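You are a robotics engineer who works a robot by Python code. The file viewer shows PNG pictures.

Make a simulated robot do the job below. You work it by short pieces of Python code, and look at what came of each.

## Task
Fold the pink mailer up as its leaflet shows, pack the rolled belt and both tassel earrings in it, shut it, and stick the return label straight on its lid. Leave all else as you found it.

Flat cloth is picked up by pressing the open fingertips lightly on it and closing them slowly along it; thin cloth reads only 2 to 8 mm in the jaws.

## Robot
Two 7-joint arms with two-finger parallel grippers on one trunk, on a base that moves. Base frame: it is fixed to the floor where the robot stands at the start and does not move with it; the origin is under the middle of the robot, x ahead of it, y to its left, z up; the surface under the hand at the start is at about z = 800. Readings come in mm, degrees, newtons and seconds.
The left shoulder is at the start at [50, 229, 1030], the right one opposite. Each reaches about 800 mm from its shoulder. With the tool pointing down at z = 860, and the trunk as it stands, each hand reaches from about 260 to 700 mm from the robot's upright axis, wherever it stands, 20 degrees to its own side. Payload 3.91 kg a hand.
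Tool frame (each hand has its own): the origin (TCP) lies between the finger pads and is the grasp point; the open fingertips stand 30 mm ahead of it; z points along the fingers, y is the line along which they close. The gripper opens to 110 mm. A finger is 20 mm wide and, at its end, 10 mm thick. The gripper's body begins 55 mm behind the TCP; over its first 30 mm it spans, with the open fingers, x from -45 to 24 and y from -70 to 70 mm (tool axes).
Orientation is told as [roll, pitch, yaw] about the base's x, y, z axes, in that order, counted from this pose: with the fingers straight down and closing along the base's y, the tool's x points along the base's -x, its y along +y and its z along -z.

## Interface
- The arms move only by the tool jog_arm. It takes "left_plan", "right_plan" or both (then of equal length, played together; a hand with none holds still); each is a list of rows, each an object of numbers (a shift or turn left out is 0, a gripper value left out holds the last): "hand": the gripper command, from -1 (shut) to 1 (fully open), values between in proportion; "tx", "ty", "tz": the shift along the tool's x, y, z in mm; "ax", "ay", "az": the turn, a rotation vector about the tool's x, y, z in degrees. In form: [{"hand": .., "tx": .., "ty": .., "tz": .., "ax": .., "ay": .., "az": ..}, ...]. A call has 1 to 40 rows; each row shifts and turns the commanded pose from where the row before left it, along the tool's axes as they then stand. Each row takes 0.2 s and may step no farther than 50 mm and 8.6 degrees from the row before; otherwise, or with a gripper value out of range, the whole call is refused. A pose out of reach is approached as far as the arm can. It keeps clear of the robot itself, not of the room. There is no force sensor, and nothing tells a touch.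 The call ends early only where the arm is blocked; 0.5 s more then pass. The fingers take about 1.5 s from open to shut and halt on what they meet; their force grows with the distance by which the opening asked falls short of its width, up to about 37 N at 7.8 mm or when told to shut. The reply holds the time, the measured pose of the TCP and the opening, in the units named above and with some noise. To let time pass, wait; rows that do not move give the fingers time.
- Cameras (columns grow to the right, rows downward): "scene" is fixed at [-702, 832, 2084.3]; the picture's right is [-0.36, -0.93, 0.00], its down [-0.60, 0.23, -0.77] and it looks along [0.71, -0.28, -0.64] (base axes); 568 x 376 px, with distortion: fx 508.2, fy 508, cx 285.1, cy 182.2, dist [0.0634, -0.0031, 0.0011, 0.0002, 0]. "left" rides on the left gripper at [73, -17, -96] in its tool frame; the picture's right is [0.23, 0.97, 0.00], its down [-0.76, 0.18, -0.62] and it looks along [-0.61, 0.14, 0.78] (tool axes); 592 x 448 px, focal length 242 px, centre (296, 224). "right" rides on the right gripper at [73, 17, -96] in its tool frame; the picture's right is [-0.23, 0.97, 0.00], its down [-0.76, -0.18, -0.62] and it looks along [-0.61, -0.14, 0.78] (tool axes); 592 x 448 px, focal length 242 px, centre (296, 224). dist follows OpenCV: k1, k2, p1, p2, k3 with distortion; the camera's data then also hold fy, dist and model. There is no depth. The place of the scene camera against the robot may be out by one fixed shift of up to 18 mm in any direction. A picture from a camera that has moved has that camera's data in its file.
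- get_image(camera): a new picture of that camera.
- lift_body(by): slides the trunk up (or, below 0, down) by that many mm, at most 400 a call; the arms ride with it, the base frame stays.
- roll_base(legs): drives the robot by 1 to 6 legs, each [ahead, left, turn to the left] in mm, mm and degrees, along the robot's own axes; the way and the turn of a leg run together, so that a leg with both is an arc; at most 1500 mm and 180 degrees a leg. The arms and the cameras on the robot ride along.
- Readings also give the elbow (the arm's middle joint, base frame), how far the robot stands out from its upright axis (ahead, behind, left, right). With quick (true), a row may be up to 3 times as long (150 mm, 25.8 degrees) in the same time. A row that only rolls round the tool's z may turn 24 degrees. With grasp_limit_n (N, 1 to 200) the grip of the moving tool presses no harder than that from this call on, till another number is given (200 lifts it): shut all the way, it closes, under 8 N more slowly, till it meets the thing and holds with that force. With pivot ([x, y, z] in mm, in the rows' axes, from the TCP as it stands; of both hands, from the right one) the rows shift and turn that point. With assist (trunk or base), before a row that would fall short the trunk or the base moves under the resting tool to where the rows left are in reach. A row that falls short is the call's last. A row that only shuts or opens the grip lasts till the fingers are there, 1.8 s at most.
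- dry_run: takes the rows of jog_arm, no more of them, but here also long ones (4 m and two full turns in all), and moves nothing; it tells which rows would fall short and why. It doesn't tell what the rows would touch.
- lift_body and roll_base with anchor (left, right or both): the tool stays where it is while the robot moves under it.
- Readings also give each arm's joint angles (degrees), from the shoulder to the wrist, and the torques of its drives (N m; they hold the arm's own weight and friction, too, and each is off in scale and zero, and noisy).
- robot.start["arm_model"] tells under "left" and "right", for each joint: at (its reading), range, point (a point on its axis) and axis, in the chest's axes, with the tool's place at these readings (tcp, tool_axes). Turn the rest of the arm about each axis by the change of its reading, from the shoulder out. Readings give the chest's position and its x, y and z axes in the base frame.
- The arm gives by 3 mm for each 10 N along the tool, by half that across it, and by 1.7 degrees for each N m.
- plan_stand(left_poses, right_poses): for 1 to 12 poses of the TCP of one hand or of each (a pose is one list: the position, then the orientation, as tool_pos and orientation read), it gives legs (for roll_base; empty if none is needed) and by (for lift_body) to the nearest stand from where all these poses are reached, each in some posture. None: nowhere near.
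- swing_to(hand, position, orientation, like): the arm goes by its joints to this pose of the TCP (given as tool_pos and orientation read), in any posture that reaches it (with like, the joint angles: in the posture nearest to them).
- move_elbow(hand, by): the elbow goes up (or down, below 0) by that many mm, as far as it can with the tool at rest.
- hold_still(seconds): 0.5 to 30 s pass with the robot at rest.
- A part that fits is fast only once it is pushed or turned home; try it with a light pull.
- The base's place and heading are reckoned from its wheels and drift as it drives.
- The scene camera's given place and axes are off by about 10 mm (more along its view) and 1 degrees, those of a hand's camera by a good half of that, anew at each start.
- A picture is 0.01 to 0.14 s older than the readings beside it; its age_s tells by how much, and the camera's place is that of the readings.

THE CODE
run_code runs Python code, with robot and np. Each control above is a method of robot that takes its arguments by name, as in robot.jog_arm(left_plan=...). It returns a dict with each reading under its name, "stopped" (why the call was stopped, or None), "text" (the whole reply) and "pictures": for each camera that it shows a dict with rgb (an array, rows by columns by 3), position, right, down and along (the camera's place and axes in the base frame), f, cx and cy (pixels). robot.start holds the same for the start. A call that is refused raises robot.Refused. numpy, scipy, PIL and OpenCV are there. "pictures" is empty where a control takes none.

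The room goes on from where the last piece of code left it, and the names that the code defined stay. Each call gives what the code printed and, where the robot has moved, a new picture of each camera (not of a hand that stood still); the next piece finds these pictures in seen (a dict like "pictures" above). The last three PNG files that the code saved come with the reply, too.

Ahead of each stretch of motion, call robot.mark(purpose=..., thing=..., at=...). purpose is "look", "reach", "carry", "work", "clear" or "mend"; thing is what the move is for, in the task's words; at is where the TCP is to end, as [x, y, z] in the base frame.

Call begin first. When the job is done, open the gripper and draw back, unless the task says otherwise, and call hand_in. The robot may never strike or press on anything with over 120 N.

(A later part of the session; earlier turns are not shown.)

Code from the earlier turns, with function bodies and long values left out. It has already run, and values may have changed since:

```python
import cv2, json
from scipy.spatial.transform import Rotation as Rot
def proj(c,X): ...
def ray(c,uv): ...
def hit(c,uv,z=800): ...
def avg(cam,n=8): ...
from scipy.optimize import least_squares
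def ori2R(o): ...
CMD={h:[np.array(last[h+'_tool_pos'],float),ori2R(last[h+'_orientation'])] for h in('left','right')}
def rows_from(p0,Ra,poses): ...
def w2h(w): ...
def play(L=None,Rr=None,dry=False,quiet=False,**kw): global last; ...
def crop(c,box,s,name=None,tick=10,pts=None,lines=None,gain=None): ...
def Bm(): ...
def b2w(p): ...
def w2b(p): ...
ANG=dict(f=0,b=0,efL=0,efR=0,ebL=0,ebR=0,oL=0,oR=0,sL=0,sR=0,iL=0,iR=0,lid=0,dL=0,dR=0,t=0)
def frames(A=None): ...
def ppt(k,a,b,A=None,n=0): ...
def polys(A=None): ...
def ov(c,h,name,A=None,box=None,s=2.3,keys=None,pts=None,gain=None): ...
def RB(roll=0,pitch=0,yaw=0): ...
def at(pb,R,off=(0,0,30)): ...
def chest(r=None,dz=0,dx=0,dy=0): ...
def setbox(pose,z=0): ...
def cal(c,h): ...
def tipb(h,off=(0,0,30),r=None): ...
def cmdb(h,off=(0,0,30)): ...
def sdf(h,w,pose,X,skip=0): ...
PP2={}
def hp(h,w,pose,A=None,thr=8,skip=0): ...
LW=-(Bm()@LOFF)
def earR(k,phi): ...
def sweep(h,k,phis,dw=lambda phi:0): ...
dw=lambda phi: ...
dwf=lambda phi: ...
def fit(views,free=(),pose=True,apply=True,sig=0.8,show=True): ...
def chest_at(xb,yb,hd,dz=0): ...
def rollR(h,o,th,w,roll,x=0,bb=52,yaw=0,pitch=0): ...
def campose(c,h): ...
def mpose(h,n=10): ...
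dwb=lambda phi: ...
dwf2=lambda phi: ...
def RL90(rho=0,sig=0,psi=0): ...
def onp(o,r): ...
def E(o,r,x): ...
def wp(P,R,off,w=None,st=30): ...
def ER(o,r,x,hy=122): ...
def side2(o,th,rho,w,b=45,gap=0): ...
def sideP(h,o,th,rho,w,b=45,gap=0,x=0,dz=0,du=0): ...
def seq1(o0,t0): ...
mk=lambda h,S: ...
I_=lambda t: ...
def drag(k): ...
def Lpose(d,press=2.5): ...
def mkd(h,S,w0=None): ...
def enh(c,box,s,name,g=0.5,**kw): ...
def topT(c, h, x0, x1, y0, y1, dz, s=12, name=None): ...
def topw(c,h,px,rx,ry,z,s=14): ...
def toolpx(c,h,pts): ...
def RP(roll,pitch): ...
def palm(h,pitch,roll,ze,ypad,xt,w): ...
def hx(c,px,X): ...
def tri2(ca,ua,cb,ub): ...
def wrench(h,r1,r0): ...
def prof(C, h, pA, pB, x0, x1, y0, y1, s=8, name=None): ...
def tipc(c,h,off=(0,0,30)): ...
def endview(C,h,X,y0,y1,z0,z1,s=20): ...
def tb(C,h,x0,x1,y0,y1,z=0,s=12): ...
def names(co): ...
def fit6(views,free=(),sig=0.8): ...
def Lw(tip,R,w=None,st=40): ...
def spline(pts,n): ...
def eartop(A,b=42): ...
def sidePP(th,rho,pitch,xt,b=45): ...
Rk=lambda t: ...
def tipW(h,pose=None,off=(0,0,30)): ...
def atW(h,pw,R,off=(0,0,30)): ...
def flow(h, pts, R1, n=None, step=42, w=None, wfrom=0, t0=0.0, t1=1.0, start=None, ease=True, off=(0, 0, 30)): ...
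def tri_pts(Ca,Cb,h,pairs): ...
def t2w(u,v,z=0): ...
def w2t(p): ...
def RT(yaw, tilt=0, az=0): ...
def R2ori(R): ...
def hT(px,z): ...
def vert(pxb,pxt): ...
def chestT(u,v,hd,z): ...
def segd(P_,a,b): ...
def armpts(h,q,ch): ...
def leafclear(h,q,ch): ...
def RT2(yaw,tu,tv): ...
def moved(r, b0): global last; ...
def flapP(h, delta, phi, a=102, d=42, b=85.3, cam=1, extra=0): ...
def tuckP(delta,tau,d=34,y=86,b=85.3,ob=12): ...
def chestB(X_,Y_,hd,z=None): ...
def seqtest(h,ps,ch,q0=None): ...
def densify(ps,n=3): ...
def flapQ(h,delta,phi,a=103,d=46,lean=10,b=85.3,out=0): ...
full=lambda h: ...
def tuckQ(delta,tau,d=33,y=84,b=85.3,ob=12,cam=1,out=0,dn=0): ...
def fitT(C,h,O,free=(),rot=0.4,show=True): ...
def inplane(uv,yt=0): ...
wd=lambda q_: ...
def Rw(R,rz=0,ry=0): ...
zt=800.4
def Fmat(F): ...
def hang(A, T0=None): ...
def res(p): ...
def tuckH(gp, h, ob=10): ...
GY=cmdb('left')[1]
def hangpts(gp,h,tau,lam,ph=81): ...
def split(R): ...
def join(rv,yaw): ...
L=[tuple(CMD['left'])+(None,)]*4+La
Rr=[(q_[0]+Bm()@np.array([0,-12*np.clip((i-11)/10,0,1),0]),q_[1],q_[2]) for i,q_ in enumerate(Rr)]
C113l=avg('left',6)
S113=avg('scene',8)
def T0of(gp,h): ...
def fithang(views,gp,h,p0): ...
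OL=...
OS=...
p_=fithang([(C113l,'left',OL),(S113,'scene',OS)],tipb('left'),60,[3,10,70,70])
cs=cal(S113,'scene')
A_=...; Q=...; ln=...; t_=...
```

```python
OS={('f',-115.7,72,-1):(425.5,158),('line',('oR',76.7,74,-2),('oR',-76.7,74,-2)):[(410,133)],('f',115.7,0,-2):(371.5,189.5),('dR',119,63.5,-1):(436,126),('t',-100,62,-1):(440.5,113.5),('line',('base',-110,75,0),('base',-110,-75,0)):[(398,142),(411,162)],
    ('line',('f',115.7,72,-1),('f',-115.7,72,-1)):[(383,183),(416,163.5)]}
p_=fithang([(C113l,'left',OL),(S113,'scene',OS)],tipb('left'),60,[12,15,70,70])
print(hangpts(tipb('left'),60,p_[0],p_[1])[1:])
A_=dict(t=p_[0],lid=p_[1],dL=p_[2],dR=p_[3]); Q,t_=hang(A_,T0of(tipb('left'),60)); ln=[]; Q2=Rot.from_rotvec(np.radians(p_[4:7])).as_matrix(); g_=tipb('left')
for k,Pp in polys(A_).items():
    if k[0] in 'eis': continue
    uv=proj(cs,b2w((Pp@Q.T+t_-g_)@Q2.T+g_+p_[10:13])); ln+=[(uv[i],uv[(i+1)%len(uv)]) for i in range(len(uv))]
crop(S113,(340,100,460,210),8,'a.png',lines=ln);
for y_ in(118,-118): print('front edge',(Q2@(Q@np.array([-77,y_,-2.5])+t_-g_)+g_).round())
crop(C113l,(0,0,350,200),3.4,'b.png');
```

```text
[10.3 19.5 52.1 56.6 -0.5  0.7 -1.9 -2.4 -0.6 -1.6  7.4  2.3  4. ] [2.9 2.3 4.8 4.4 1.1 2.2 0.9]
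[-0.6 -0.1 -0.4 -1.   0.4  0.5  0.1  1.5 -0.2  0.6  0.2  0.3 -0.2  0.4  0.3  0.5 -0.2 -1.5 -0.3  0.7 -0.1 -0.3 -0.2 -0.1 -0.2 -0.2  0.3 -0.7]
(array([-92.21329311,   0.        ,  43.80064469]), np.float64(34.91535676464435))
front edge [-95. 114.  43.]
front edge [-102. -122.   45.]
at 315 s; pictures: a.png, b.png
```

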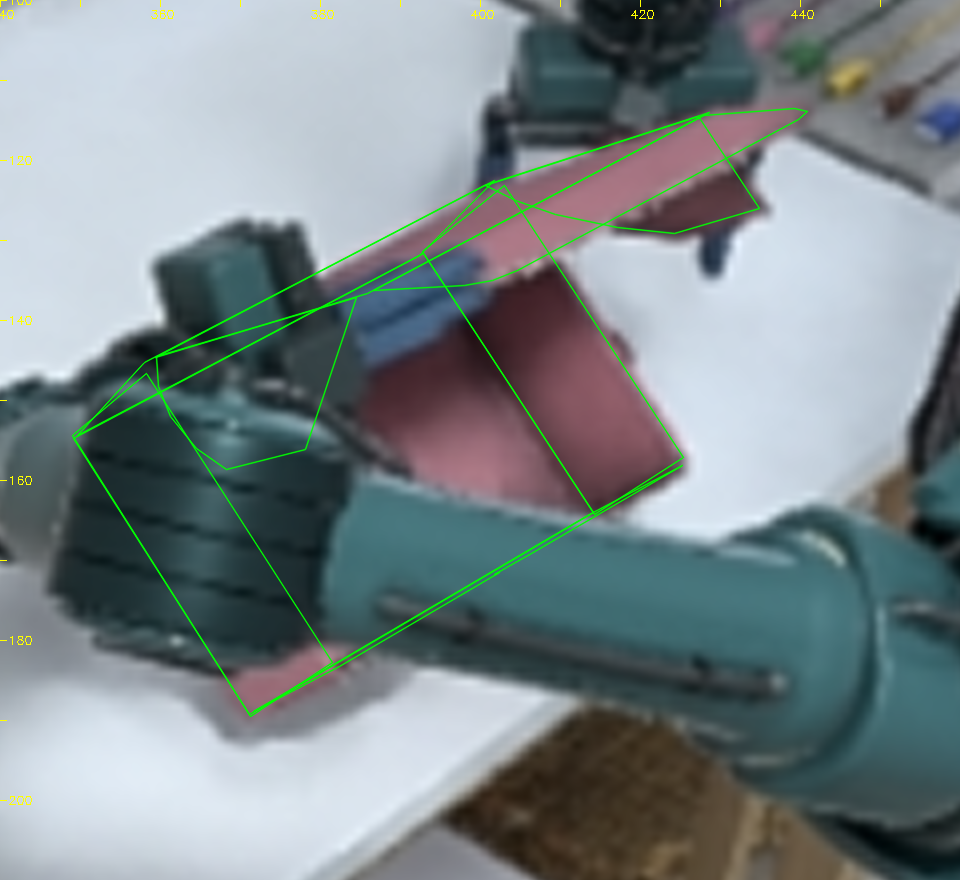

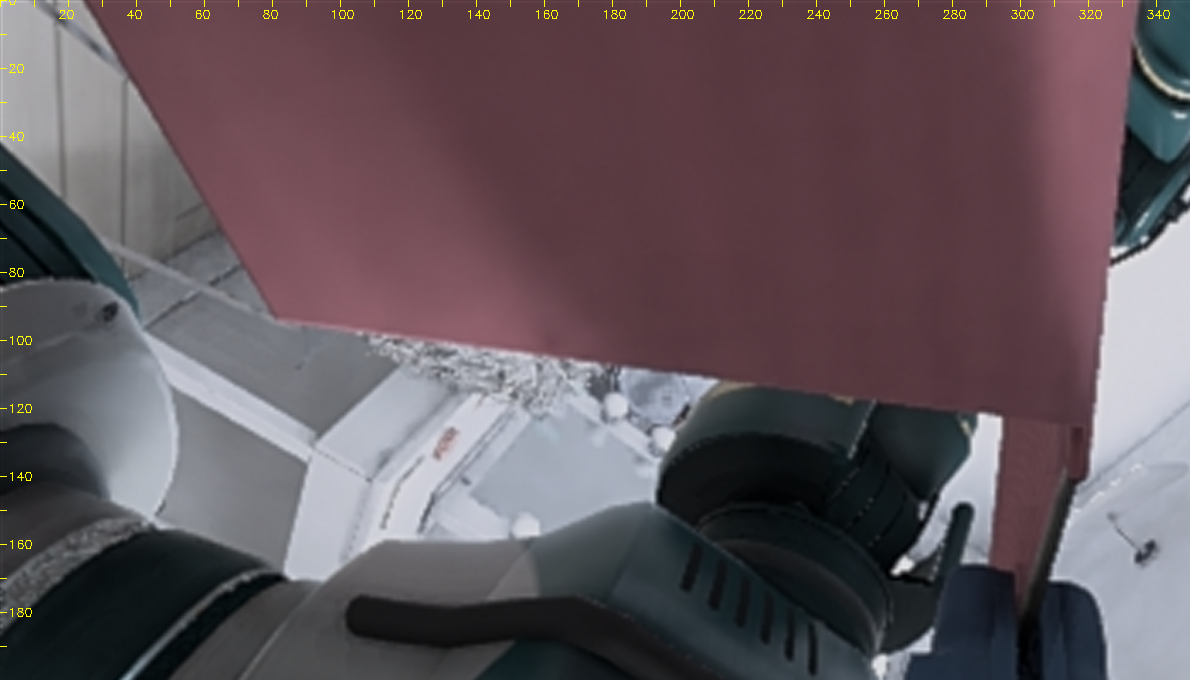

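```python
ANG.update(t=9,lid=20,dL=52,dR=54)
E_=np.array([-77,0,-2.5]); gb=ppt('t',0,37,n=-1)-E_; rad=np.hypot(gb[0],gb[2]); a0=np.degrees(np.arctan2(gb[0],gb[2])); print(rad,a0)
arc=lambda th:np.array([E_[0]+rad*np.sin(np.radians(a0-th)),GY,E_[2]+rad*np.cos(np.radians(a0-th))])
print(arc(35),arc(0))
g_=cmdb('left'); td=np.array([-130,GY,261.])
L=[tuckH(g_+(td-g_)*f_,60)+(None,) for f_ in(0.3,0.7,0.93,1.0)]+[tuckH(td,60)+(w2h(14),)]
for th,h_,w_ in((33,60,18),(28,60,20),(22,60,22),(16,61,24),(11,62,26),(6,63.5,28),(2.5,65,28),(0,66,28)): L.append(tuckH(arc(th),h_)+(w2h(w_),))
allp=np.vstack([(O+PP2[k][:,:1]*a+PP2[k][:,1:]*b-1.5*n_) for k,(O,a,b,n_) in frames({'dR':48}).items()])
for th in(35,25,15,5,0):
    Q=Rot.from_euler('y',-th,degrees=True).as_matrix(); print(th,sdf('right',104,CMD['right'],b2w((allp-E_)@Q.T+E_)))
print(hp('left',28,L[-1][:2],thr=15))
play(L,None,dry=True); print([a_[0][6].round() for a_ in seqtest('left',L,chest())])
```

```text
271.50620743881626 22.76022040691409
[-134.56022567   91.81377598  262.83458331] [ 28.03908821  91.81377598 247.86455545]
35 (34.8, 7)
25 (23.3, 7)
15 (8.6, 7)
5 (14.3, 7)
0 (26.3, 7)
{'lid': (14.3, 2), 't': (2.6, 2)}
left every row is in reach
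[np.float64(169.0), np.float64(167.0), np.float64(166.0), np.float64(166.0), np.float64(166.0), np.float64(166.0), np.float64(168.0), np.float64(169.0), np.float64(170.0), np.float64(171.0), np.float64(172.0), np.float64(172.0), np.float64(172.0)]
at 315 s; pictures: scene
```

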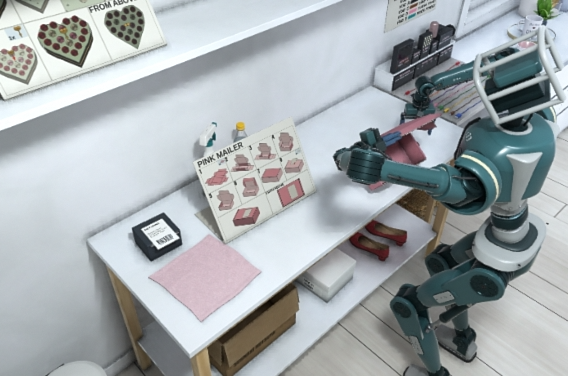

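```python
GY2=GY+20; arc=lambda th:np.array([E_[0]+rad*np.sin(np.radians(a0-th)),GY2,E_[2]+rad*np.cos(np.radians(a0-th))])
td=np.array([-130,GY2,261.])
L=[tuckH(g_+(td-g_)*np.array([min(1,f_*1.15),min(1,f_*1.15),f_]),60)+(None,) for f_ in(0.3,0.68,0.92,1.0)]+[tuckH(td,60)+(w2h(14),)]
for th,h_,w_ in((33,60,18),(28,60,20),(22,60.5,22),(16,62,24),(11,63.5,26),(6,65,28),(2.5,66.5,29),(0,67.5,29)): L.append(tuckH(arc(th),h_)+(w2h(w_),))
rr=play(L,None,dry=True)
if 'every row' in rr[0]['text']:
    robot.mark(purpose='mend',thing='pink mailer',at=[float(v) for v in L[-1][0]])
    r=play(L,None); print(tipb('left'),cmdb('left'))
    setbox([0,17,0])
    C114l=avg('left',6); C114r=avg('right',6); S114=avg('scene',8)
    ov(S114,'scene','a.png',box=(300,90,460,220),s=6.5); ov(C114l,'left','b.png',box=(0,0,592,330),s=2.0)
```

```text
left every row is in reach
left pos [ 587.4   74.1 1045.6] ori [94.0, -23.1, -171.6] w 28.3 | err [ 0.3  0.5 -1.9] [-0.   1.   0.1] q [99, 24, -138, 58, -142, -91, 172]
right pos [ 703.1 -292.9  905. ] ori [-0.1, 0.1, -20.7] w 104.3 | err [-0.6  2.6 -0.4] [-0.1  0.1  0.3] q [107, 57, -122, 106, -86, 71, -83]
t 318.3 stopped None chest [176.8, -263.2, 1148.4]
[ 28.56089827 112.2148398  245.93931464] [ 28.03908821 111.81377598 247.86455545]
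at 318 s; pictures: scene, left, a.png, b.png
```

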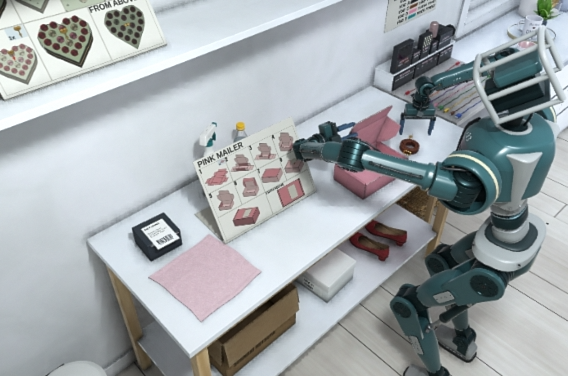

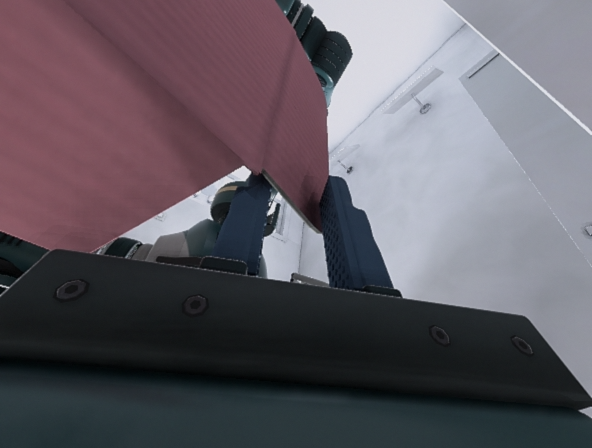

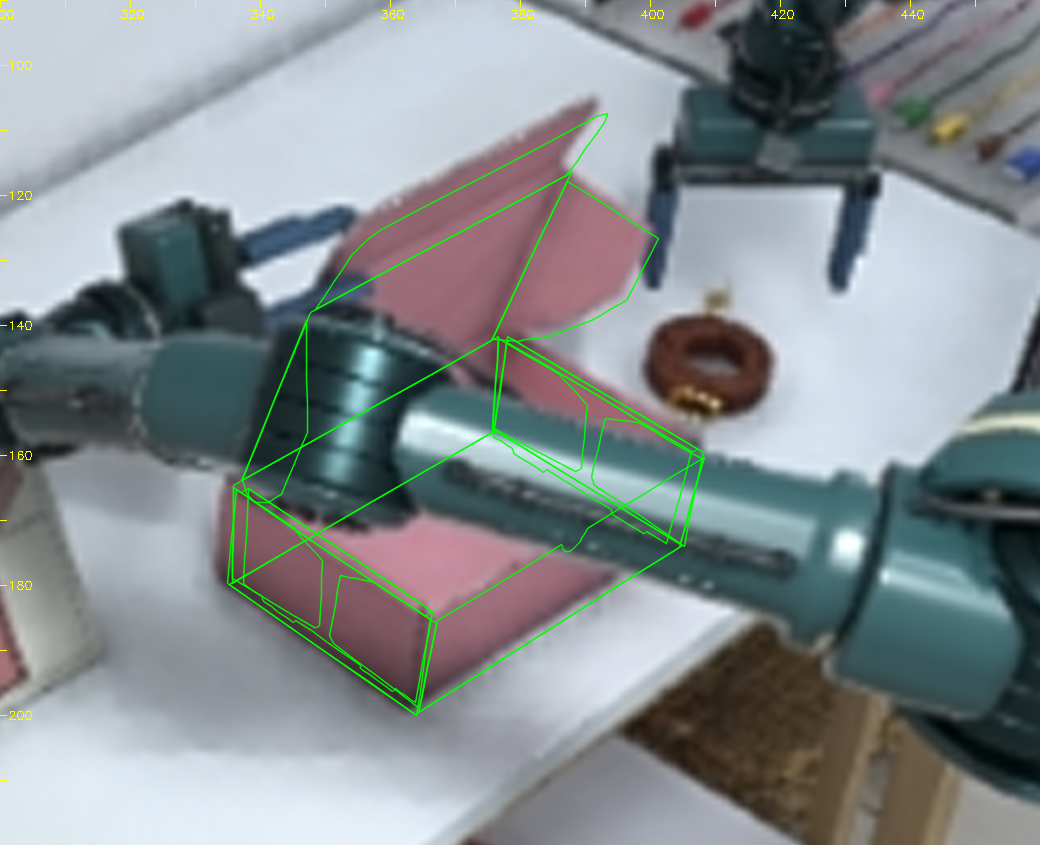

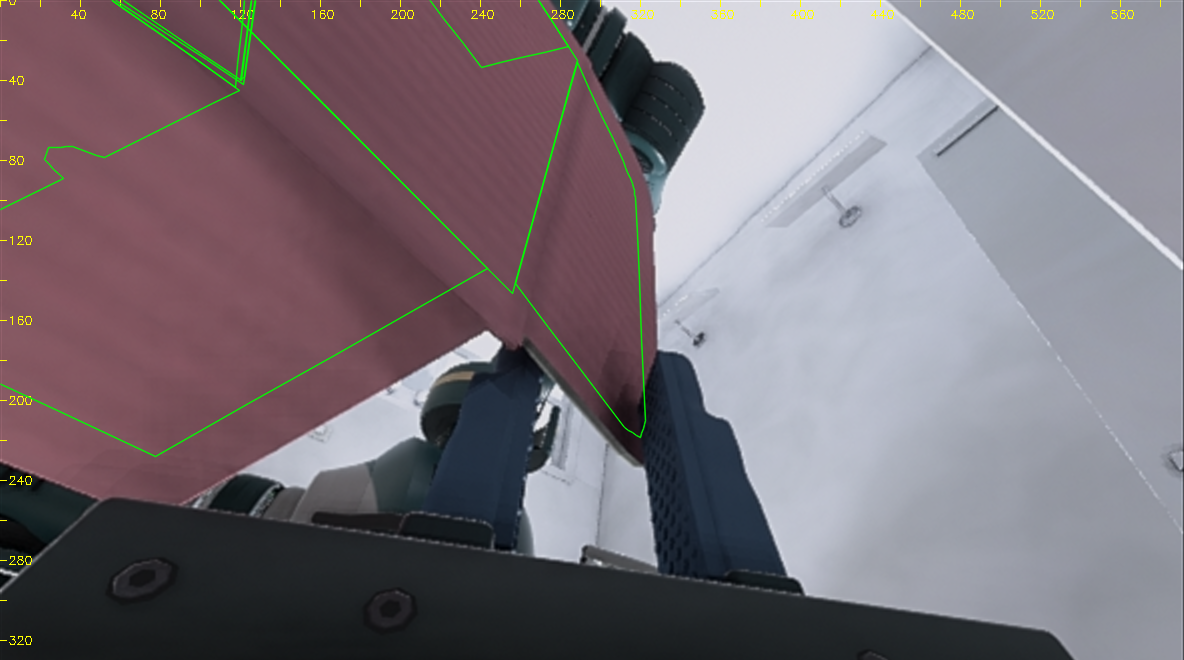

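```python
crop(C114r,(250,55,390,250),5,'a.png',gain=1.4); crop(C114r,(430,90,592,170),6,'b.png',gain=1.4)
cr=cal(C114r,'right')
def circ(P_):
    P_=np.array(P_); A=np.c_[2*P_[:,:2],np.ones(len(P_))]; s=np.linalg.lstsq(A,(P_[:,:2]**2).sum(1),rcond=None)[0]; return s[:2].round(1),np.sqrt(s[2]+s[:2]@s[:2]).round(1)
im=C114r['rgb'].astype(float); m=((im[...,0]-im[...,2]>22)&(im[...,1]<105)).astype(np.uint8); m[:70]=0; m[200:]=0; m[:,:250]=0; m[:,385:]=0
cn=max(cv2.findContours(m,cv2.RETR_EXTERNAL,cv2.CHAIN_APPROX_NONE)[0],key=len)[:,0]
print(cn.min(0),cn.max(0))
far=cn[cn[:,1]>128]
for z in(22,25): print(z,circ([w2b(hit(cr,uv,zt+z)) for uv in far]))
near=cn[(cn[:,1]<112)&((cn[:,0]<298)|(cn[:,0]>352))]
print('near bottom',circ([w2b(hit(cr,uv,zt+2)) for uv in near]))
```

```text
[263  75] [368 196]
22 (array([  28.7, -246.7]), np.float64(38.8))
25 (array([  27.8, -246. ]), np.float64(38.2))
near bottom (array([  32.9, -248.8]), np.float64(43.2))
at 318 s; pictures: a.png, b.png
```

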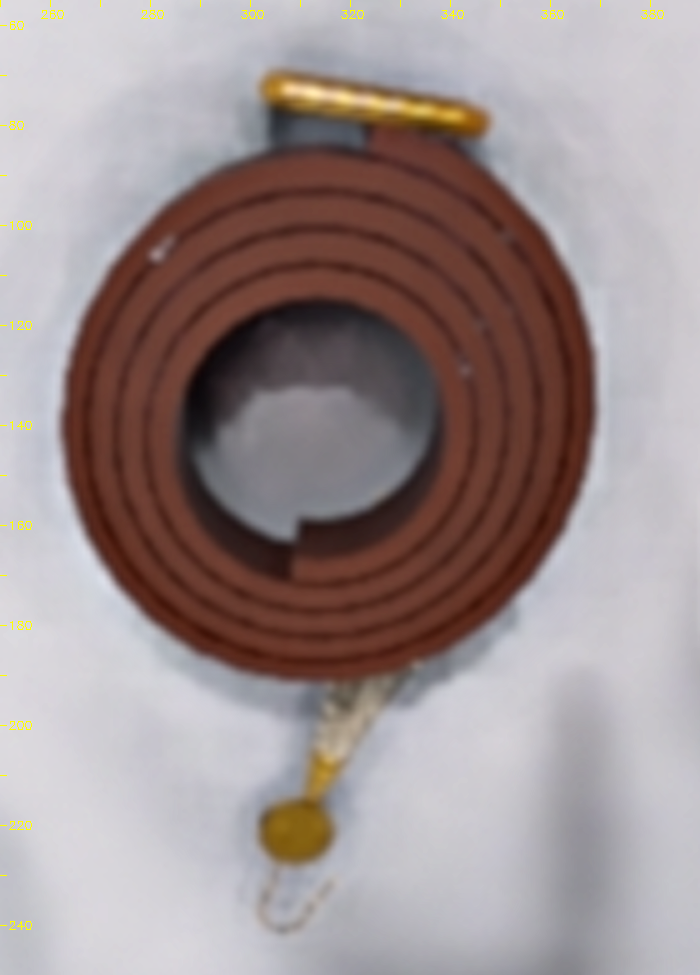

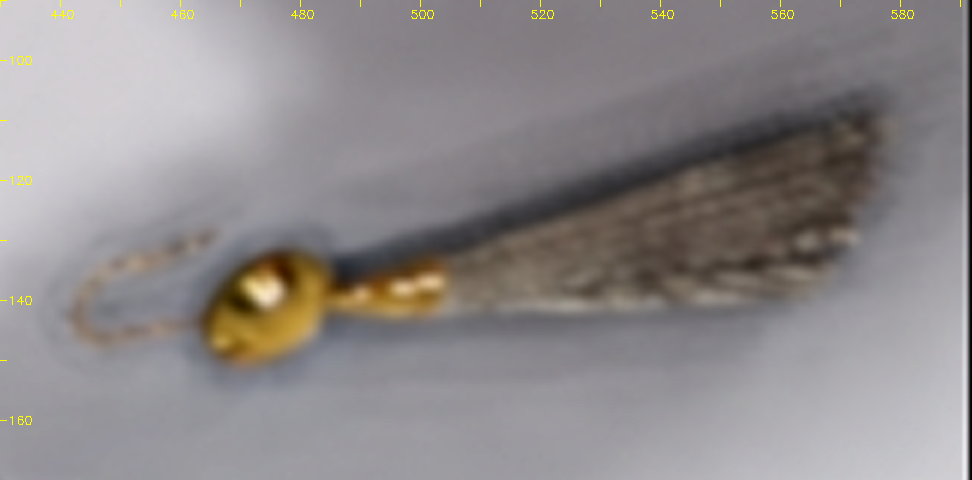

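```python
EA={nm:w2b(hit(cr,uv,zt+z))[:2] for nm,uv,z in(('bead',(309.2,221),3),('cone',(314.5,207),4),('mid',(323,191),6),('hook',(306,241),1))}
EB={nm:w2b(hit(cr,uv,zt+z))[:2] for nm,uv,z in(('bead',(474.5,141),4),('cone',(504,138),4),('w1',(577,108),5),('w2',(566,139),5),('hook',(443,143),1))}
print({k:v.round(1) for k,v in EA.items()},{k:v.round(1) for k,v in EB.items()})
dA=EA['mid']-EA['bead']; dA/=np.linalg.norm(dA); print('A dir',dA,'wide end',EA['bead']+71*dA)
print('buckle',w2b(hit(cr,(302,72),zt+22)).round(),w2b(hit(cr,(348,79),zt+22)).round())
ANG.update(lid=20,t=9)
for yaw in(-45,-35,-25):
    R_=RB(0,0,yaw); print('grasp',yaw,hp('right',100,(at([28.5,-246.5,2],R_),R_),thr=30))
for X_,Y_,yaw,pt in((-20,-42,-25,0),(-20,-42,-25,-8),(-15,-42,-30,0),(-22,-40,-15,0),(-15,-42,-30,-8)):
    R_=Bm()@Rot.from_euler('z',yaw,degrees=True).as_matrix()@ori2R([0,pt,0])
    print((X_,Y_,yaw,pt),(Bm().T@R_[:,2]).round(2))
    for z in(4,40,84): print('   ',z,{k:v for k,v in hp('right',94 if z==4 else 82,(at([X_,Y_,z],R_),R_),thr=18).items() if k not in('base','table')})
```

```text
{'bead': array([  78.8, -315.5]), 'cone': array([  71.6, -298.3]), 'mid': array([  65.6, -278.8]), 'hook': array([  94.5, -340.8])} {'bead': array([ 136. , -169.6]), 'cone': array([ 153.1, -153.9]), 'w1': array([ 173.7, -110.1]), 'w2': array([ 194. , -124.1]), 'hook': array([ 118.7, -185.8])}
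A dir [-0.33763816  0.94127598] wide end [  54.7887882  -248.69134853]
buckle [  -9. -215.   19.] [  17. -200.   19.]
grasp -45 {'dR': (18.8, 7), 'table': np.float64(4.0)}
grasp -35 {'table': np.float64(4.0)}
grasp -25 {'table': np.float64(4.0)}
(-20, -42, -25, 0) [ 0.  0. -1.]
    4 {'lid': (12.9, 6), 't': (-3.7, 6), 'efR': (15.2, 3), 'sR': (10.3, 3), 'iR': (8.9, 3)}
    40 {'lid': (5.6, 5), 't': (-10.4, 6), 'sR': (15.7, 3), 'iR': (15.4, 3)}
    84 {'lid': (0.7, 5), 't': (-10.4, 6)}
(-20, -42, -25, -8) [ 0.13 -0.06 -0.99]
    4 {'f': (14.0, 4), 'efR': (17.0, 3), 'sR': (14.4, 3), 'iR': (10.7, 3)}
    40 {'t': (15.0, 6), 'sR': (17.8, 3), 'iR': (17.0, 3)}
    84 {'lid': (16.4, 4), 't': (6.5, 5)}
(-15, -42, -30, 0) [ 0.  0. -1.]
    4 {'lid': (6.4, 6), 't': (-6.7, 6), 'efR': (16.9, 3), 'oR': (17.7, 4), 'sR': (12.0, 3), 'iR': (10.5, 3)}
    40 {'lid': (0.0, 5), 't': (-14.9, 6), 'sR': (17.2, 3), 'iR': (16.8, 3)}
    84 {'lid': (-4.3, 5), 't': (-14.9, 6)}
(-22, -40, -15, 0) [ 0.  0. -1.]
    4 {'t': (-1.3, 6), 'efR': (15.2, 3), 'sR': (10.3, 3), 'iR': (8.9, 3)}
    40 {'lid': (13.4, 5), 't': (-6.5, 6), 'sR': (16.2, 3), 'iR': (15.7, 3)}
    84 {'lid': (8.4, 5), 't': (-6.5, 6)}
(-15, -42, -30, -8) [ 0.12 -0.07 -0.99]
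    4 {'f': (14.9, 4), 't': (13.9, 6), 'sR': (16.9, 3), 'iR': (12.7, 3)}
    40 {'lid': (15.9, 5), 't': (7.5, 6)}
    84 {'lid': (8.5, 4), 't': (0.5, 5)}
at 318 s; pictures: none, as the robot has not moved
```

```python
RY=lambda yaw,pt:Bm()@Rot.from_euler('z',yaw,degrees=True).as_matrix()@ori2R([0,pt,0])
for X_,Y_,yaw,pt in((-10,-42,-30,-14),(-8,-44,-32,-14),(-12,-42,-28,-13)):
    R_=RY(yaw,pt); print((X_,Y_,yaw,pt))
    for z,dx in((5,0),(40,-5),(84,-16)): print('   ',z,{k:v for k,v in hp('right',94 if z==5 else 82,(at([X_+dx,Y_,z],R_),R_),thr=20).items() if k not in('base','table')})
a_,b_,c_=t2w(625,-61,800),t2w(646,359,800),t2w(794,353,1062)
LP=np.array([a_+(b_-a_)*i+(c_-b_)*j for i in np.linspace(0,1,43) for j in np.linspace(0,1,31)]); print(w2b(a_).round(),w2b(a_+c_-b_).round())
lc=lambda h,w,q_:sdf(h,w,(q_[0]+(LW if h=='left' else 0),q_[1]),LP)
g_=cmdb('left'); print(g_,lc('left',28,CMD['left']))
Rw_=tuckH([0,0,0],85,ob=0)[1]; Rw_=Bm()@Rot.from_euler('z',16,degrees=True).as_matrix()@Bm().T@Rw_; print((Bm().T@Rw_[:,2]).round(2))
L=[(CMD['left'][0]+Bm()@np.array(d_),CMD['left'][1],None) for d_ in([7,6,1],[11,24,2])]
L+=flow('left',b2w([[34,150,243],[24,178,205],[18,182,160]]),Rw_,start=L[-1][:2],n=5,t1=0.8)
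L=[(q_[0],q_[1],w2h(0.5) if i>=3 else None) for i,q_ in enumerate(L)]
for q_ in L: print(w2b(tipW('left',q_[:2])).round(),hp('left',28,q_[:2],thr=25),lc('left',28,q_))
RG=RY(-30,-14); gB=np.array([30.4,-247.6,5.0])
Rr=flow('right',b2w([[24,-248,48],[28.5,-247.6,18],gB]),RG,n=5,t1=0.6)
for q_ in Rr: print(w2b(tipW('right',q_[:2])).round(),hp('right',104,q_[:2],thr=25))
Rr+=[Rr[-1][:2]+(None,)]*(len(L)-len(Rr))
r=robot.dry_run(left_plan=rows_from(*CMD['left'],L),right_plan=rows_from(*CMD['right'],Rr)); print(r['text'])
```

```text
(-10, -42, -30, -14)
    5 {'f': (11.1, 4), 'iR': (13.6, 2)}
    40 {'iR': (19.7, 2)}
    84 {}
(-8, -44, -32, -14)
    5 {'f': (11.7, 4), 'efR': (19.3, 2), 'sR': (19.6, 3), 'iR': (12.4, 2)}
    40 {'iR': (18.3, 2)}
    84 {'t': (18.9, 5)}
(-12, -42, -28, -13)
    5 {'f': (11.8, 4), 'efR': (19.2, 3), 'sR': (18.6, 3), 'iR': (12.8, 3)}
    40 {'iR': (19.1, 2)}
    84 {}
[ 81. 218.  -3.] [229. 219. 259.]
[ 28.03908821  94.81377598 247.86455545] (44.6, 7)
[ 0.28 -0.96  0.  ]
[ 35. 101. 249.] {'lid': (10.5, 2), 't': (-2.3, 2), 'dL': (16.9, 2)} (39.4, 7)
[ 39. 119. 250.] {'lid': (13.5, 2), 't': (12.3, 2), 'dL': (19.2, 2)} (36.2, 7)
[ 37. 135. 248.] {} (50.8, 7)
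[ 31. 162. 234.] {} (62.8, 7)
[ 24. 177. 207.] {} (67.8, 7)
[ 20. 182. 176.] {} (70.0, 7)
[ 18. 182. 160.] {} (63.6, 7)
[  23. -255.   65.] {}
[  24. -248.   49.] {}
[  26. -247.   31.] {'dR': (21.7, 5)}
[  29. -248.   14.] {'dR': (23.1, 5), 'table': np.float64(13.3)}
[  30. -248.    5.] {'dR': (23.5, 5), 'table': np.float64(4.6)}
every row is in reach
at 318 s; pictures: scene
```

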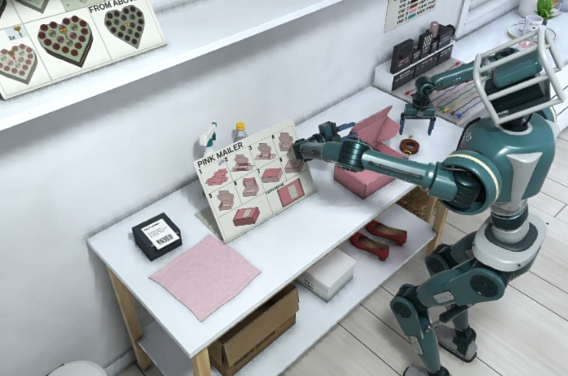

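```python
L=[(CMD['left'][0]+Bm()@np.array(d_),CMD['left'][1],None) for d_ in([3,8,0],[6,27,1])]
L+=flow('left',b2w([[32,152,243],[24,178,205],[18,182,160]]),Rw_,start=L[-1][:2],n=5,t1=0.8)
L=[(q_[0],q_[1],w2h(0.5) if i>=3 else None) for i,q_ in enumerate(L)]
Rr=flow('right',b2w([[24,-248,48],[28.5,-247.6,18],gB]),RG,n=7,t1=0.6); Rr=[(q_[0],q_[1],w2h(98) if i>=3 else None) for i,q_ in enumerate(Rr)]
robot.mark(purpose='reach',thing='rolled belt',at=[float(v) for v in Rr[-1][0]])
r=play(L,Rr)
C115r=avg('right',3)
r=play(None,[Rr[-1][:2]+(-1,)],grasp_limit_n=22); print(tipb('right'))
C116l=avg('left',6); C116r=avg('right',4); S116=avg('scene',8)
ov(S116,'scene','a.png',box=(300,90,460,220),s=6.5); ov(C116l,'left','b.png',box=(0,0,592,330),s=2.0)
```

```text
left pos [534.5 147.4 961.3] ori [89.5, -5.4, -144.7] w 0.0 | err [-2.6 -0.4 -0.3] [0.2 0.6 0.2] q [94, 45, -137, 76, -144, -68, 141]
right pos [ 698.3 -276.4  836.8] ori [-0.1, -13.8, -10.8] w 98.3 | err [-1.2  3.5 -0.7] [-0.1  0.2  0.2] q [98, 51, -126, 110, -111, 64, -73]
t 320.3 stopped None chest [177.9, -262.0, 1151.8]
left pos [534.6 147.4 961.5] ori [89.5, -5.5, -144.7] w 0.0 | err [-2.5 -0.4 -0.1] [0.1 0.7 0.2] q [94, 45, -137, 76, -144, -68, 141]
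right pos [ 698.3 -276.3  837. ] ori [0.0, -13.8, -10.8] w 81.4 | err [-1.2  3.6 -0.5] [0.  0.2 0.2] q [98, 51, -126, 110, -111, 64, -73]
t 321.5 stopped None chest [177.9, -261.9, 1151.8]
[  30.38559507 -243.70513711    4.48038111]
at 322 s; pictures: scene, right, left, a.png, b.png
```

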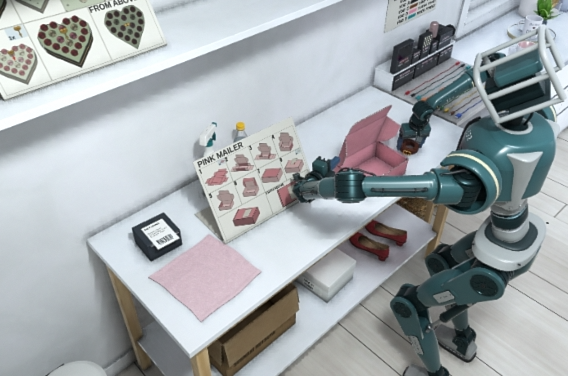

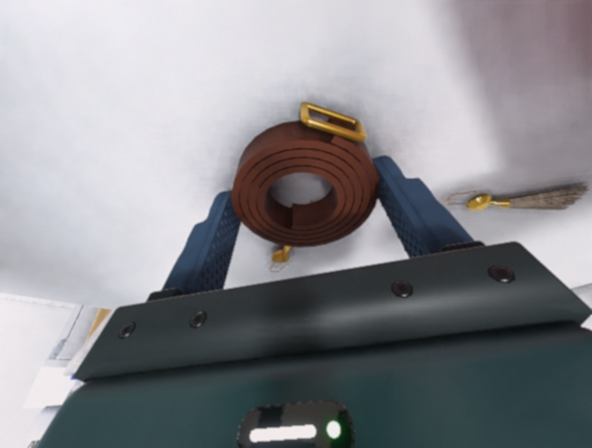

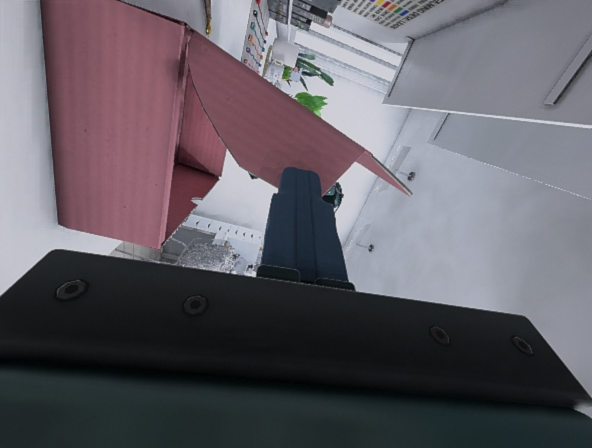

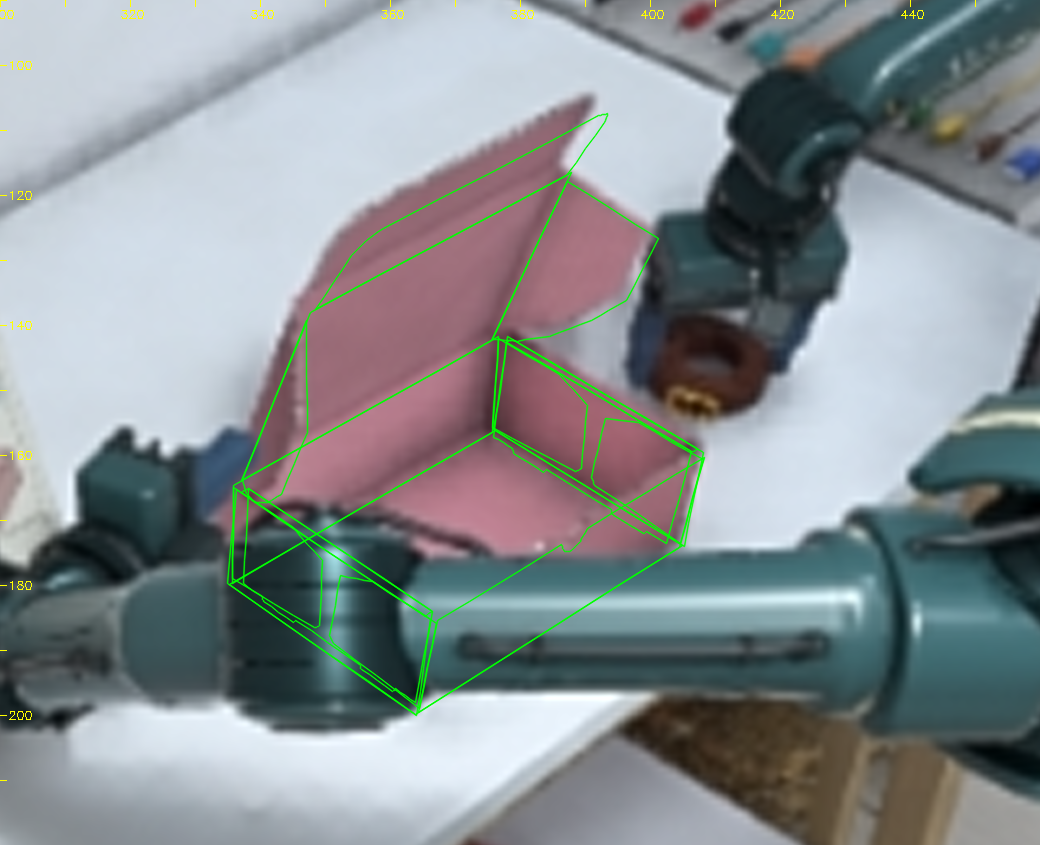

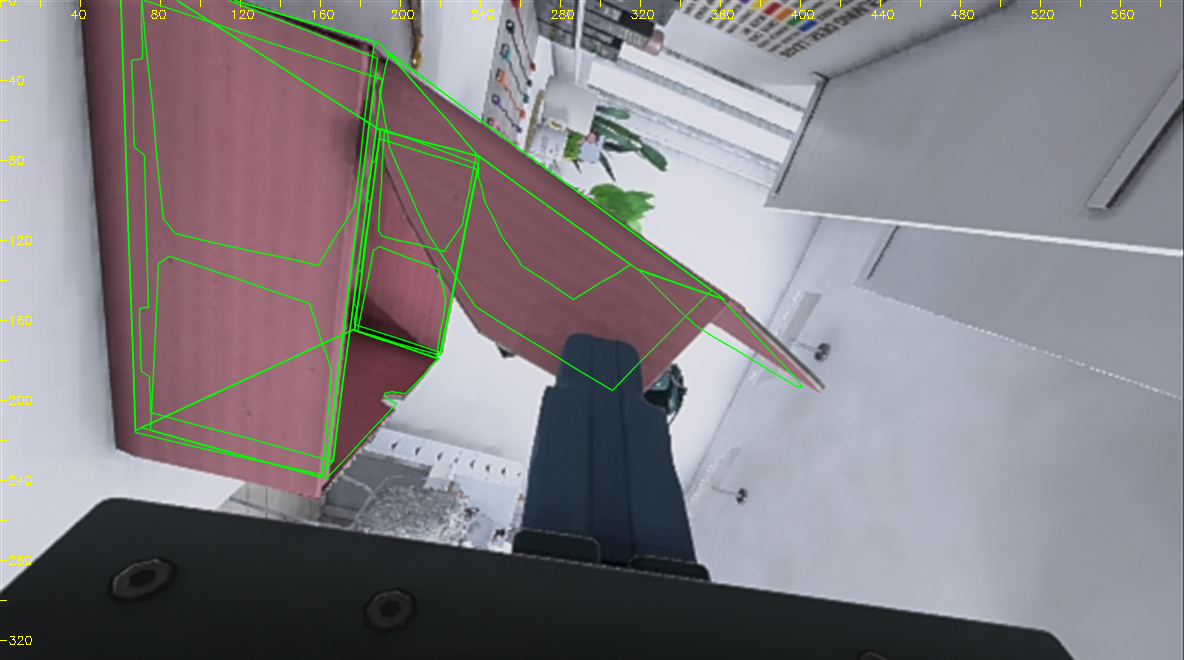

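```python
crop(C116l,(40,170,240,260),6,'a.png',gain=1.5);crop(C116l,(170,0,430,210),4.6,'b.png',gain=1.5)
OL={('oL',-76.7,0,-2):(59,224.5),('oL',-76.7,74,-2):(160,248),('oL',76.7,74,-2):(186,24),('f',-115.7,72,-1):(219.5,178.5),('line',('oL',-76.7,0,-2),('oL',76.7,0,-2)):[(41.5,0),(50,120)],
    ('lid',109,147.5,-2):(364,149),('t',99,62,-1):(411,194),('dL',65,63.5,-2):(239.5,165.5),('line',('dL',65,63.5,-2),('dL',119,63.5,-2)):[(276,186)],('line',('dL',140.5,0,-2),('dL',119,63.5,-2)):[(324,195),(354,162)],
    ('line',('lid',109,0,-2),('lid',109,147.5,-2)):[(200,30),(280,88)],('line',('f',115.7,72,-1),('f',-115.7,72,-1)):[(175,232),(210,190)]}
fitT(C116l,'left',OL,free=('lid','t','dL'),rot=1.0);
p_=fit([(C116l,'left',OL)],free=('lid','t','dL'),apply=False)
```

```text
shift [-10.4  12.2   2.7] +- [1.6 1.  1.3] rot [ 0.22 -0.33  1.93] {'lid': '18.2+-0.6', 't': '9.0+-2.1', 'dL': '56.7+-2.3'}
[-0.   1.4  0.8  0.1 -0.2  8.2 -1.3  0.1 -0.2 -0.6  9.9  1.6  1.2  1.3 -0.6 -0.7  0.2 -3.5 -2.7  0.5  2.   1.1  1.  -0.5  0.6  0.1  0.2 -0.3  1.9 -0.2 -0.
  0.5]
pose [ 0.3 11.1  1.9] +- [1.4 1.5 0.3] {'lid': '18.5+-0.4', 't': '9.5+-1.8', 'dL': '57.3+-2.0'} cam [[-0.0, -0.0, -1.6]]
res [ 0.  -0.  -1.3  0.6  1.8  1.1  0.1 -1.5  7.1 -0.5  0.4  0.2 -0.6 10.   0.7  1.2  1.3 -1.8 -1.2  0.1 -4.5 -3.4  0.7  2.4  0.7  0.3  0.   0.2  0.1 -0.   0.
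  0.1]
at 322 s; pictures: a.png, b.png
```

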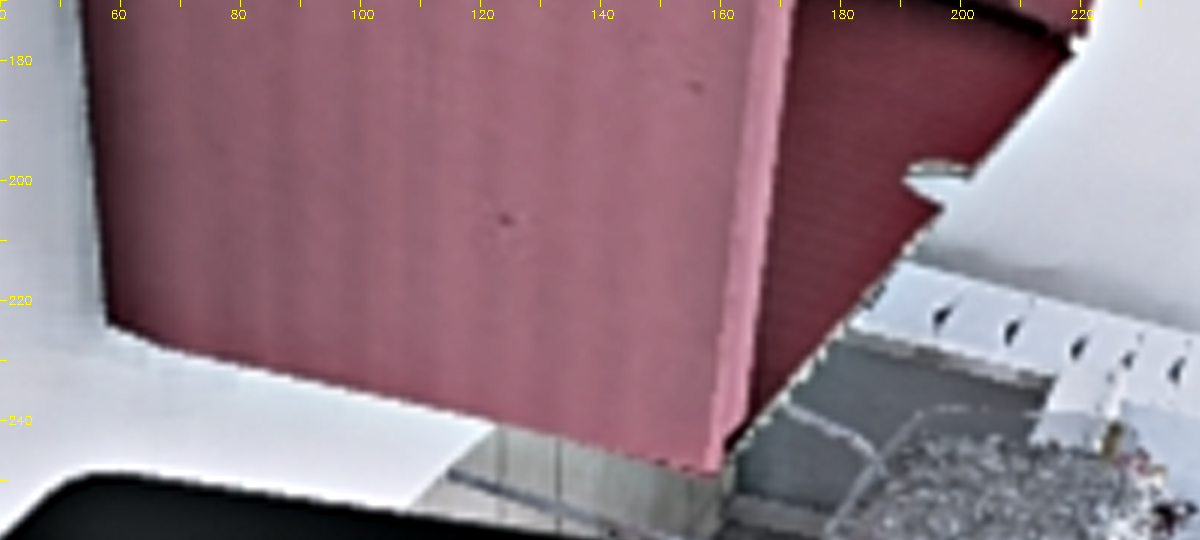

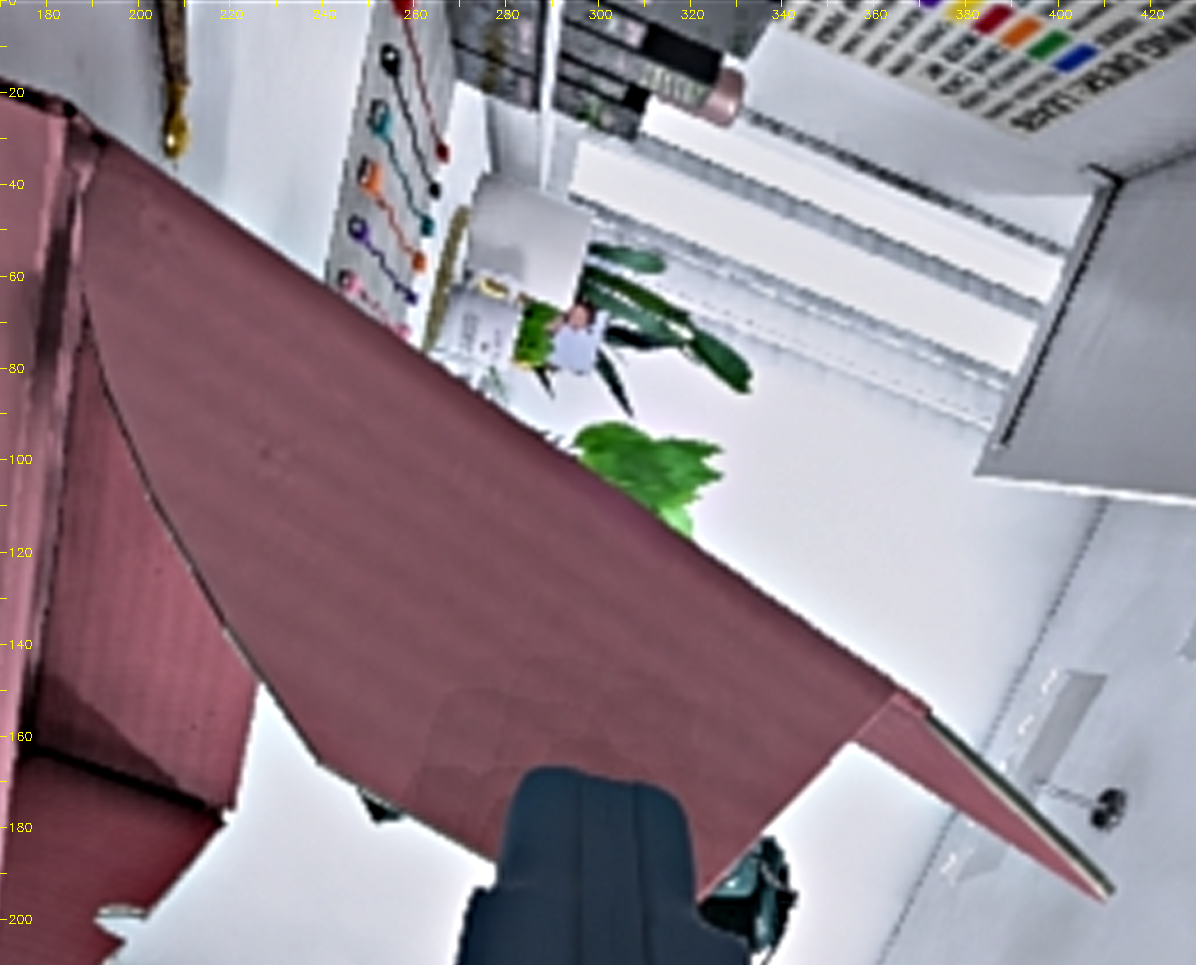

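```python
OL[('lid',109,147.5,-2)]=(371.5,154); OL[('dL',140.5,0,-2)]=(364.5,150); del OL[('oL',76.7,74,-2)]; OL[('b',115.7,71.7,-2)]=(185,22.5)
p_=fit([(C116l,'left',OL)],free=('lid','t','dL'),apply=True); ANG['dR']=ANG['dL']
ov(C116l,'left','a.png',box=(0,0,592,330),s=2.0); ov(S116,'scene','b.png',box=(300,90,460,220),s=6.5)
print(cmdb('right'),cmdb('left'),split(CMD['right'][1]))
RG2=RY(-30,-14)
Rr=flow('right',b2w([[20,-252,50],[-12,-205,98],[-32,-120,102],[-26,-56,90],[-16,-43,50],[-11,-42,16]]),RG2,step=38)+[(at([-10.3,-42,9],RG2),RG2,None),(at([-10,-42,5.5],RG2),RG2,None)]
th_=np.linspace(0,2*np.pi,24); BP=np.c_[42*np.cos(th_),42*np.sin(th_),np.full(24,-4)]
for q_ in Rr:
    t_=w2b(tipW('right',q_[:2])); print(t_.round(),{k:v for k,v in hp('right',82,q_[:2],thr=22).items() if k not in('base','table')})
```

```text
pose [-0.4 11.3  2.3] +- [1.4 1.4 0.3] {'lid': '18.9+-0.4', 't': '6.8+-3.0', 'dL': '51.8+-1.3'} cam [[0.0, -0.0, -2.2]]
res [ 0.  -0.  -1.8  2.4  4.1  2.1  2.1  0.1  0.2  0.2 -1.  -0.4 -0.9  2.6  2.6 -0.9 -0.9 -0.1 -0.9 -0.8 -1.3 -0.5 -0.6 -0.3 -0.1 -0.5 -0.7 -2.9 -0.   0.2  0.1
 -0.  -0.  -0. ]
[  20.22198861 -259.96316374    5.        ] [ 25.36115114 169.78502882 160.        ] (array([ -7.4888769 , -11.82863994,  -0.        ]), np.float64(-32.33847116994216))
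[  22. -258.   23.] {}
[  18. -249.   57.] {}
[   4. -230.   83.] {'dR': (13.9, 4)}
[ -13. -203.   99.] {'dR': (0.1, 1)}
[ -25. -170.  104.] {'dR': (7.7, 4)}
[ -31. -135.  102.] {}
[-32. -99. 102.] {}
[-28. -65.  96.] {'sR': (21.1, 2)}
[-20. -46.  68.] {'sR': (17.5, 2), 'iR': (17.0, 2)}
[-13. -42.  34.] {'sR': (21.9, 3), 'iR': (19.6, 2)}
[-11. -42.  16.] {'f': (20.6, 3), 'iR': (18.9, 2)}
[-10. -42.   9.] {'f': (14.7, 4), 'iR': (18.8, 2)}
[-10. -42.   6.] {'f': (11.5, 4), 'iR': (18.6, 2)}
at 322 s; pictures: a.png, b.png
```

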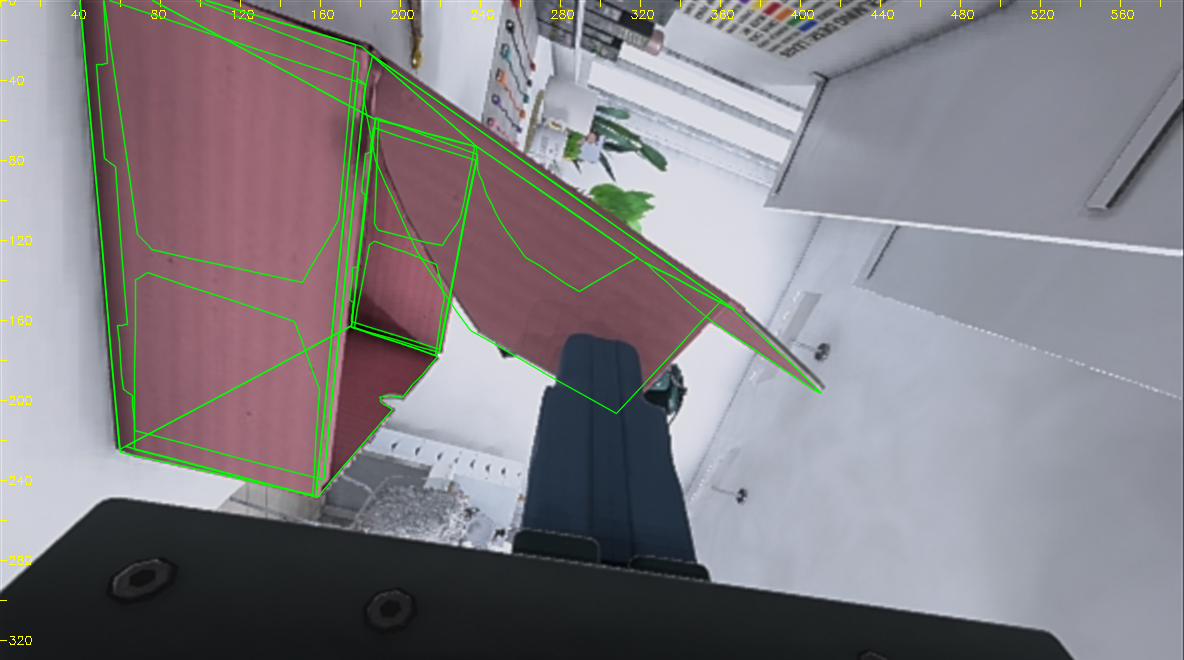

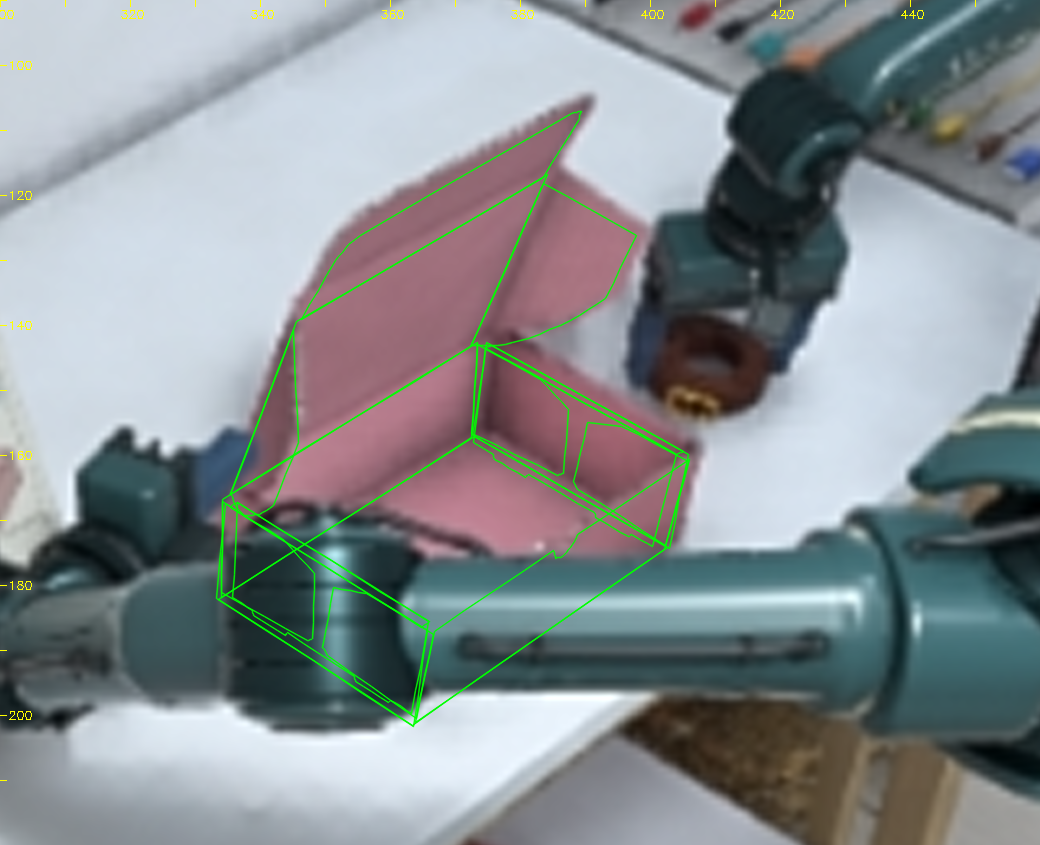

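```python
RG2=RY(-31,-14)
Rr=flow('right',b2w([[16,-260,42],[-28,-232,88],[-52,-160,104],[-42,-85,102],[-28,-52,94]]),RG2,step=40)
for q_ in Rr:
    t_=w2b(tipW('right',q_[:2])); print(t_.round(),{k:v for k,v in hp('right',82,q_[:2],thr=28).items() if k not in('base','table')})
rr=play(None,Rr,dry=True)
if 'every row' in rr[0]['text']:
    robot.mark(purpose='carry',thing='rolled belt',at=[float(v) for v in at([-10,-42,5.5],RG2)])
    r=play(None,Rr); print(tipb('right'))
    C117r=avg('right',6); C117l=avg('left',4)
    ov(C117r,'right','a.png',box=(0,0,592,330),s=2.0); ov(C117l,'left','b.png',box=(0,0,592,330),s=2.0)
```

```text
[  20. -261.   24.] {}
[   7. -256.   58.] {}
[ -18. -241.   81.] {}
[ -40. -214.   96.] {'dR': (25.1, 4)}
[ -50. -179.  102.] {'dR': (20.3, 4)}
[ -52. -141.  105.] {}
[ -47. -104.  104.] {}
[-36. -69.  98.] {'f': (26.3, 2), 'oR': (26.1, 2), 'sR': (22.2, 2), 'iR': (23.2, 2)}
[-28. -52.  94.] {'f': (26.7, 2), 't': (24.6, 5), 'sR': (24.7, 2), 'iR': (25.6, 2)}
right every row is in reach
left pos [534.6 147.4 961.4] ori [89.5, -5.5, -144.7] w 0.0 | err [-2.5 -0.4 -0.2] [0.1 0.7 0.2] q [94, 45, -137, 76, -144, -68, 141]
right pos [ 578.4 -103.2  924.8] ori [0.1, -14.0, -9.5] w 81.4 | err [-0.4  0.8 -1.7] [ 0.1 -0.   0.2] q [101, 20, -110, 107, -96, 79, -53]
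t 324.4 stopped None chest [175.9, -263.2, 1153.8]
[-28.04650008 -51.05806943  92.30558206]
at 324 s; pictures: scene, right, a.png, b.png
```

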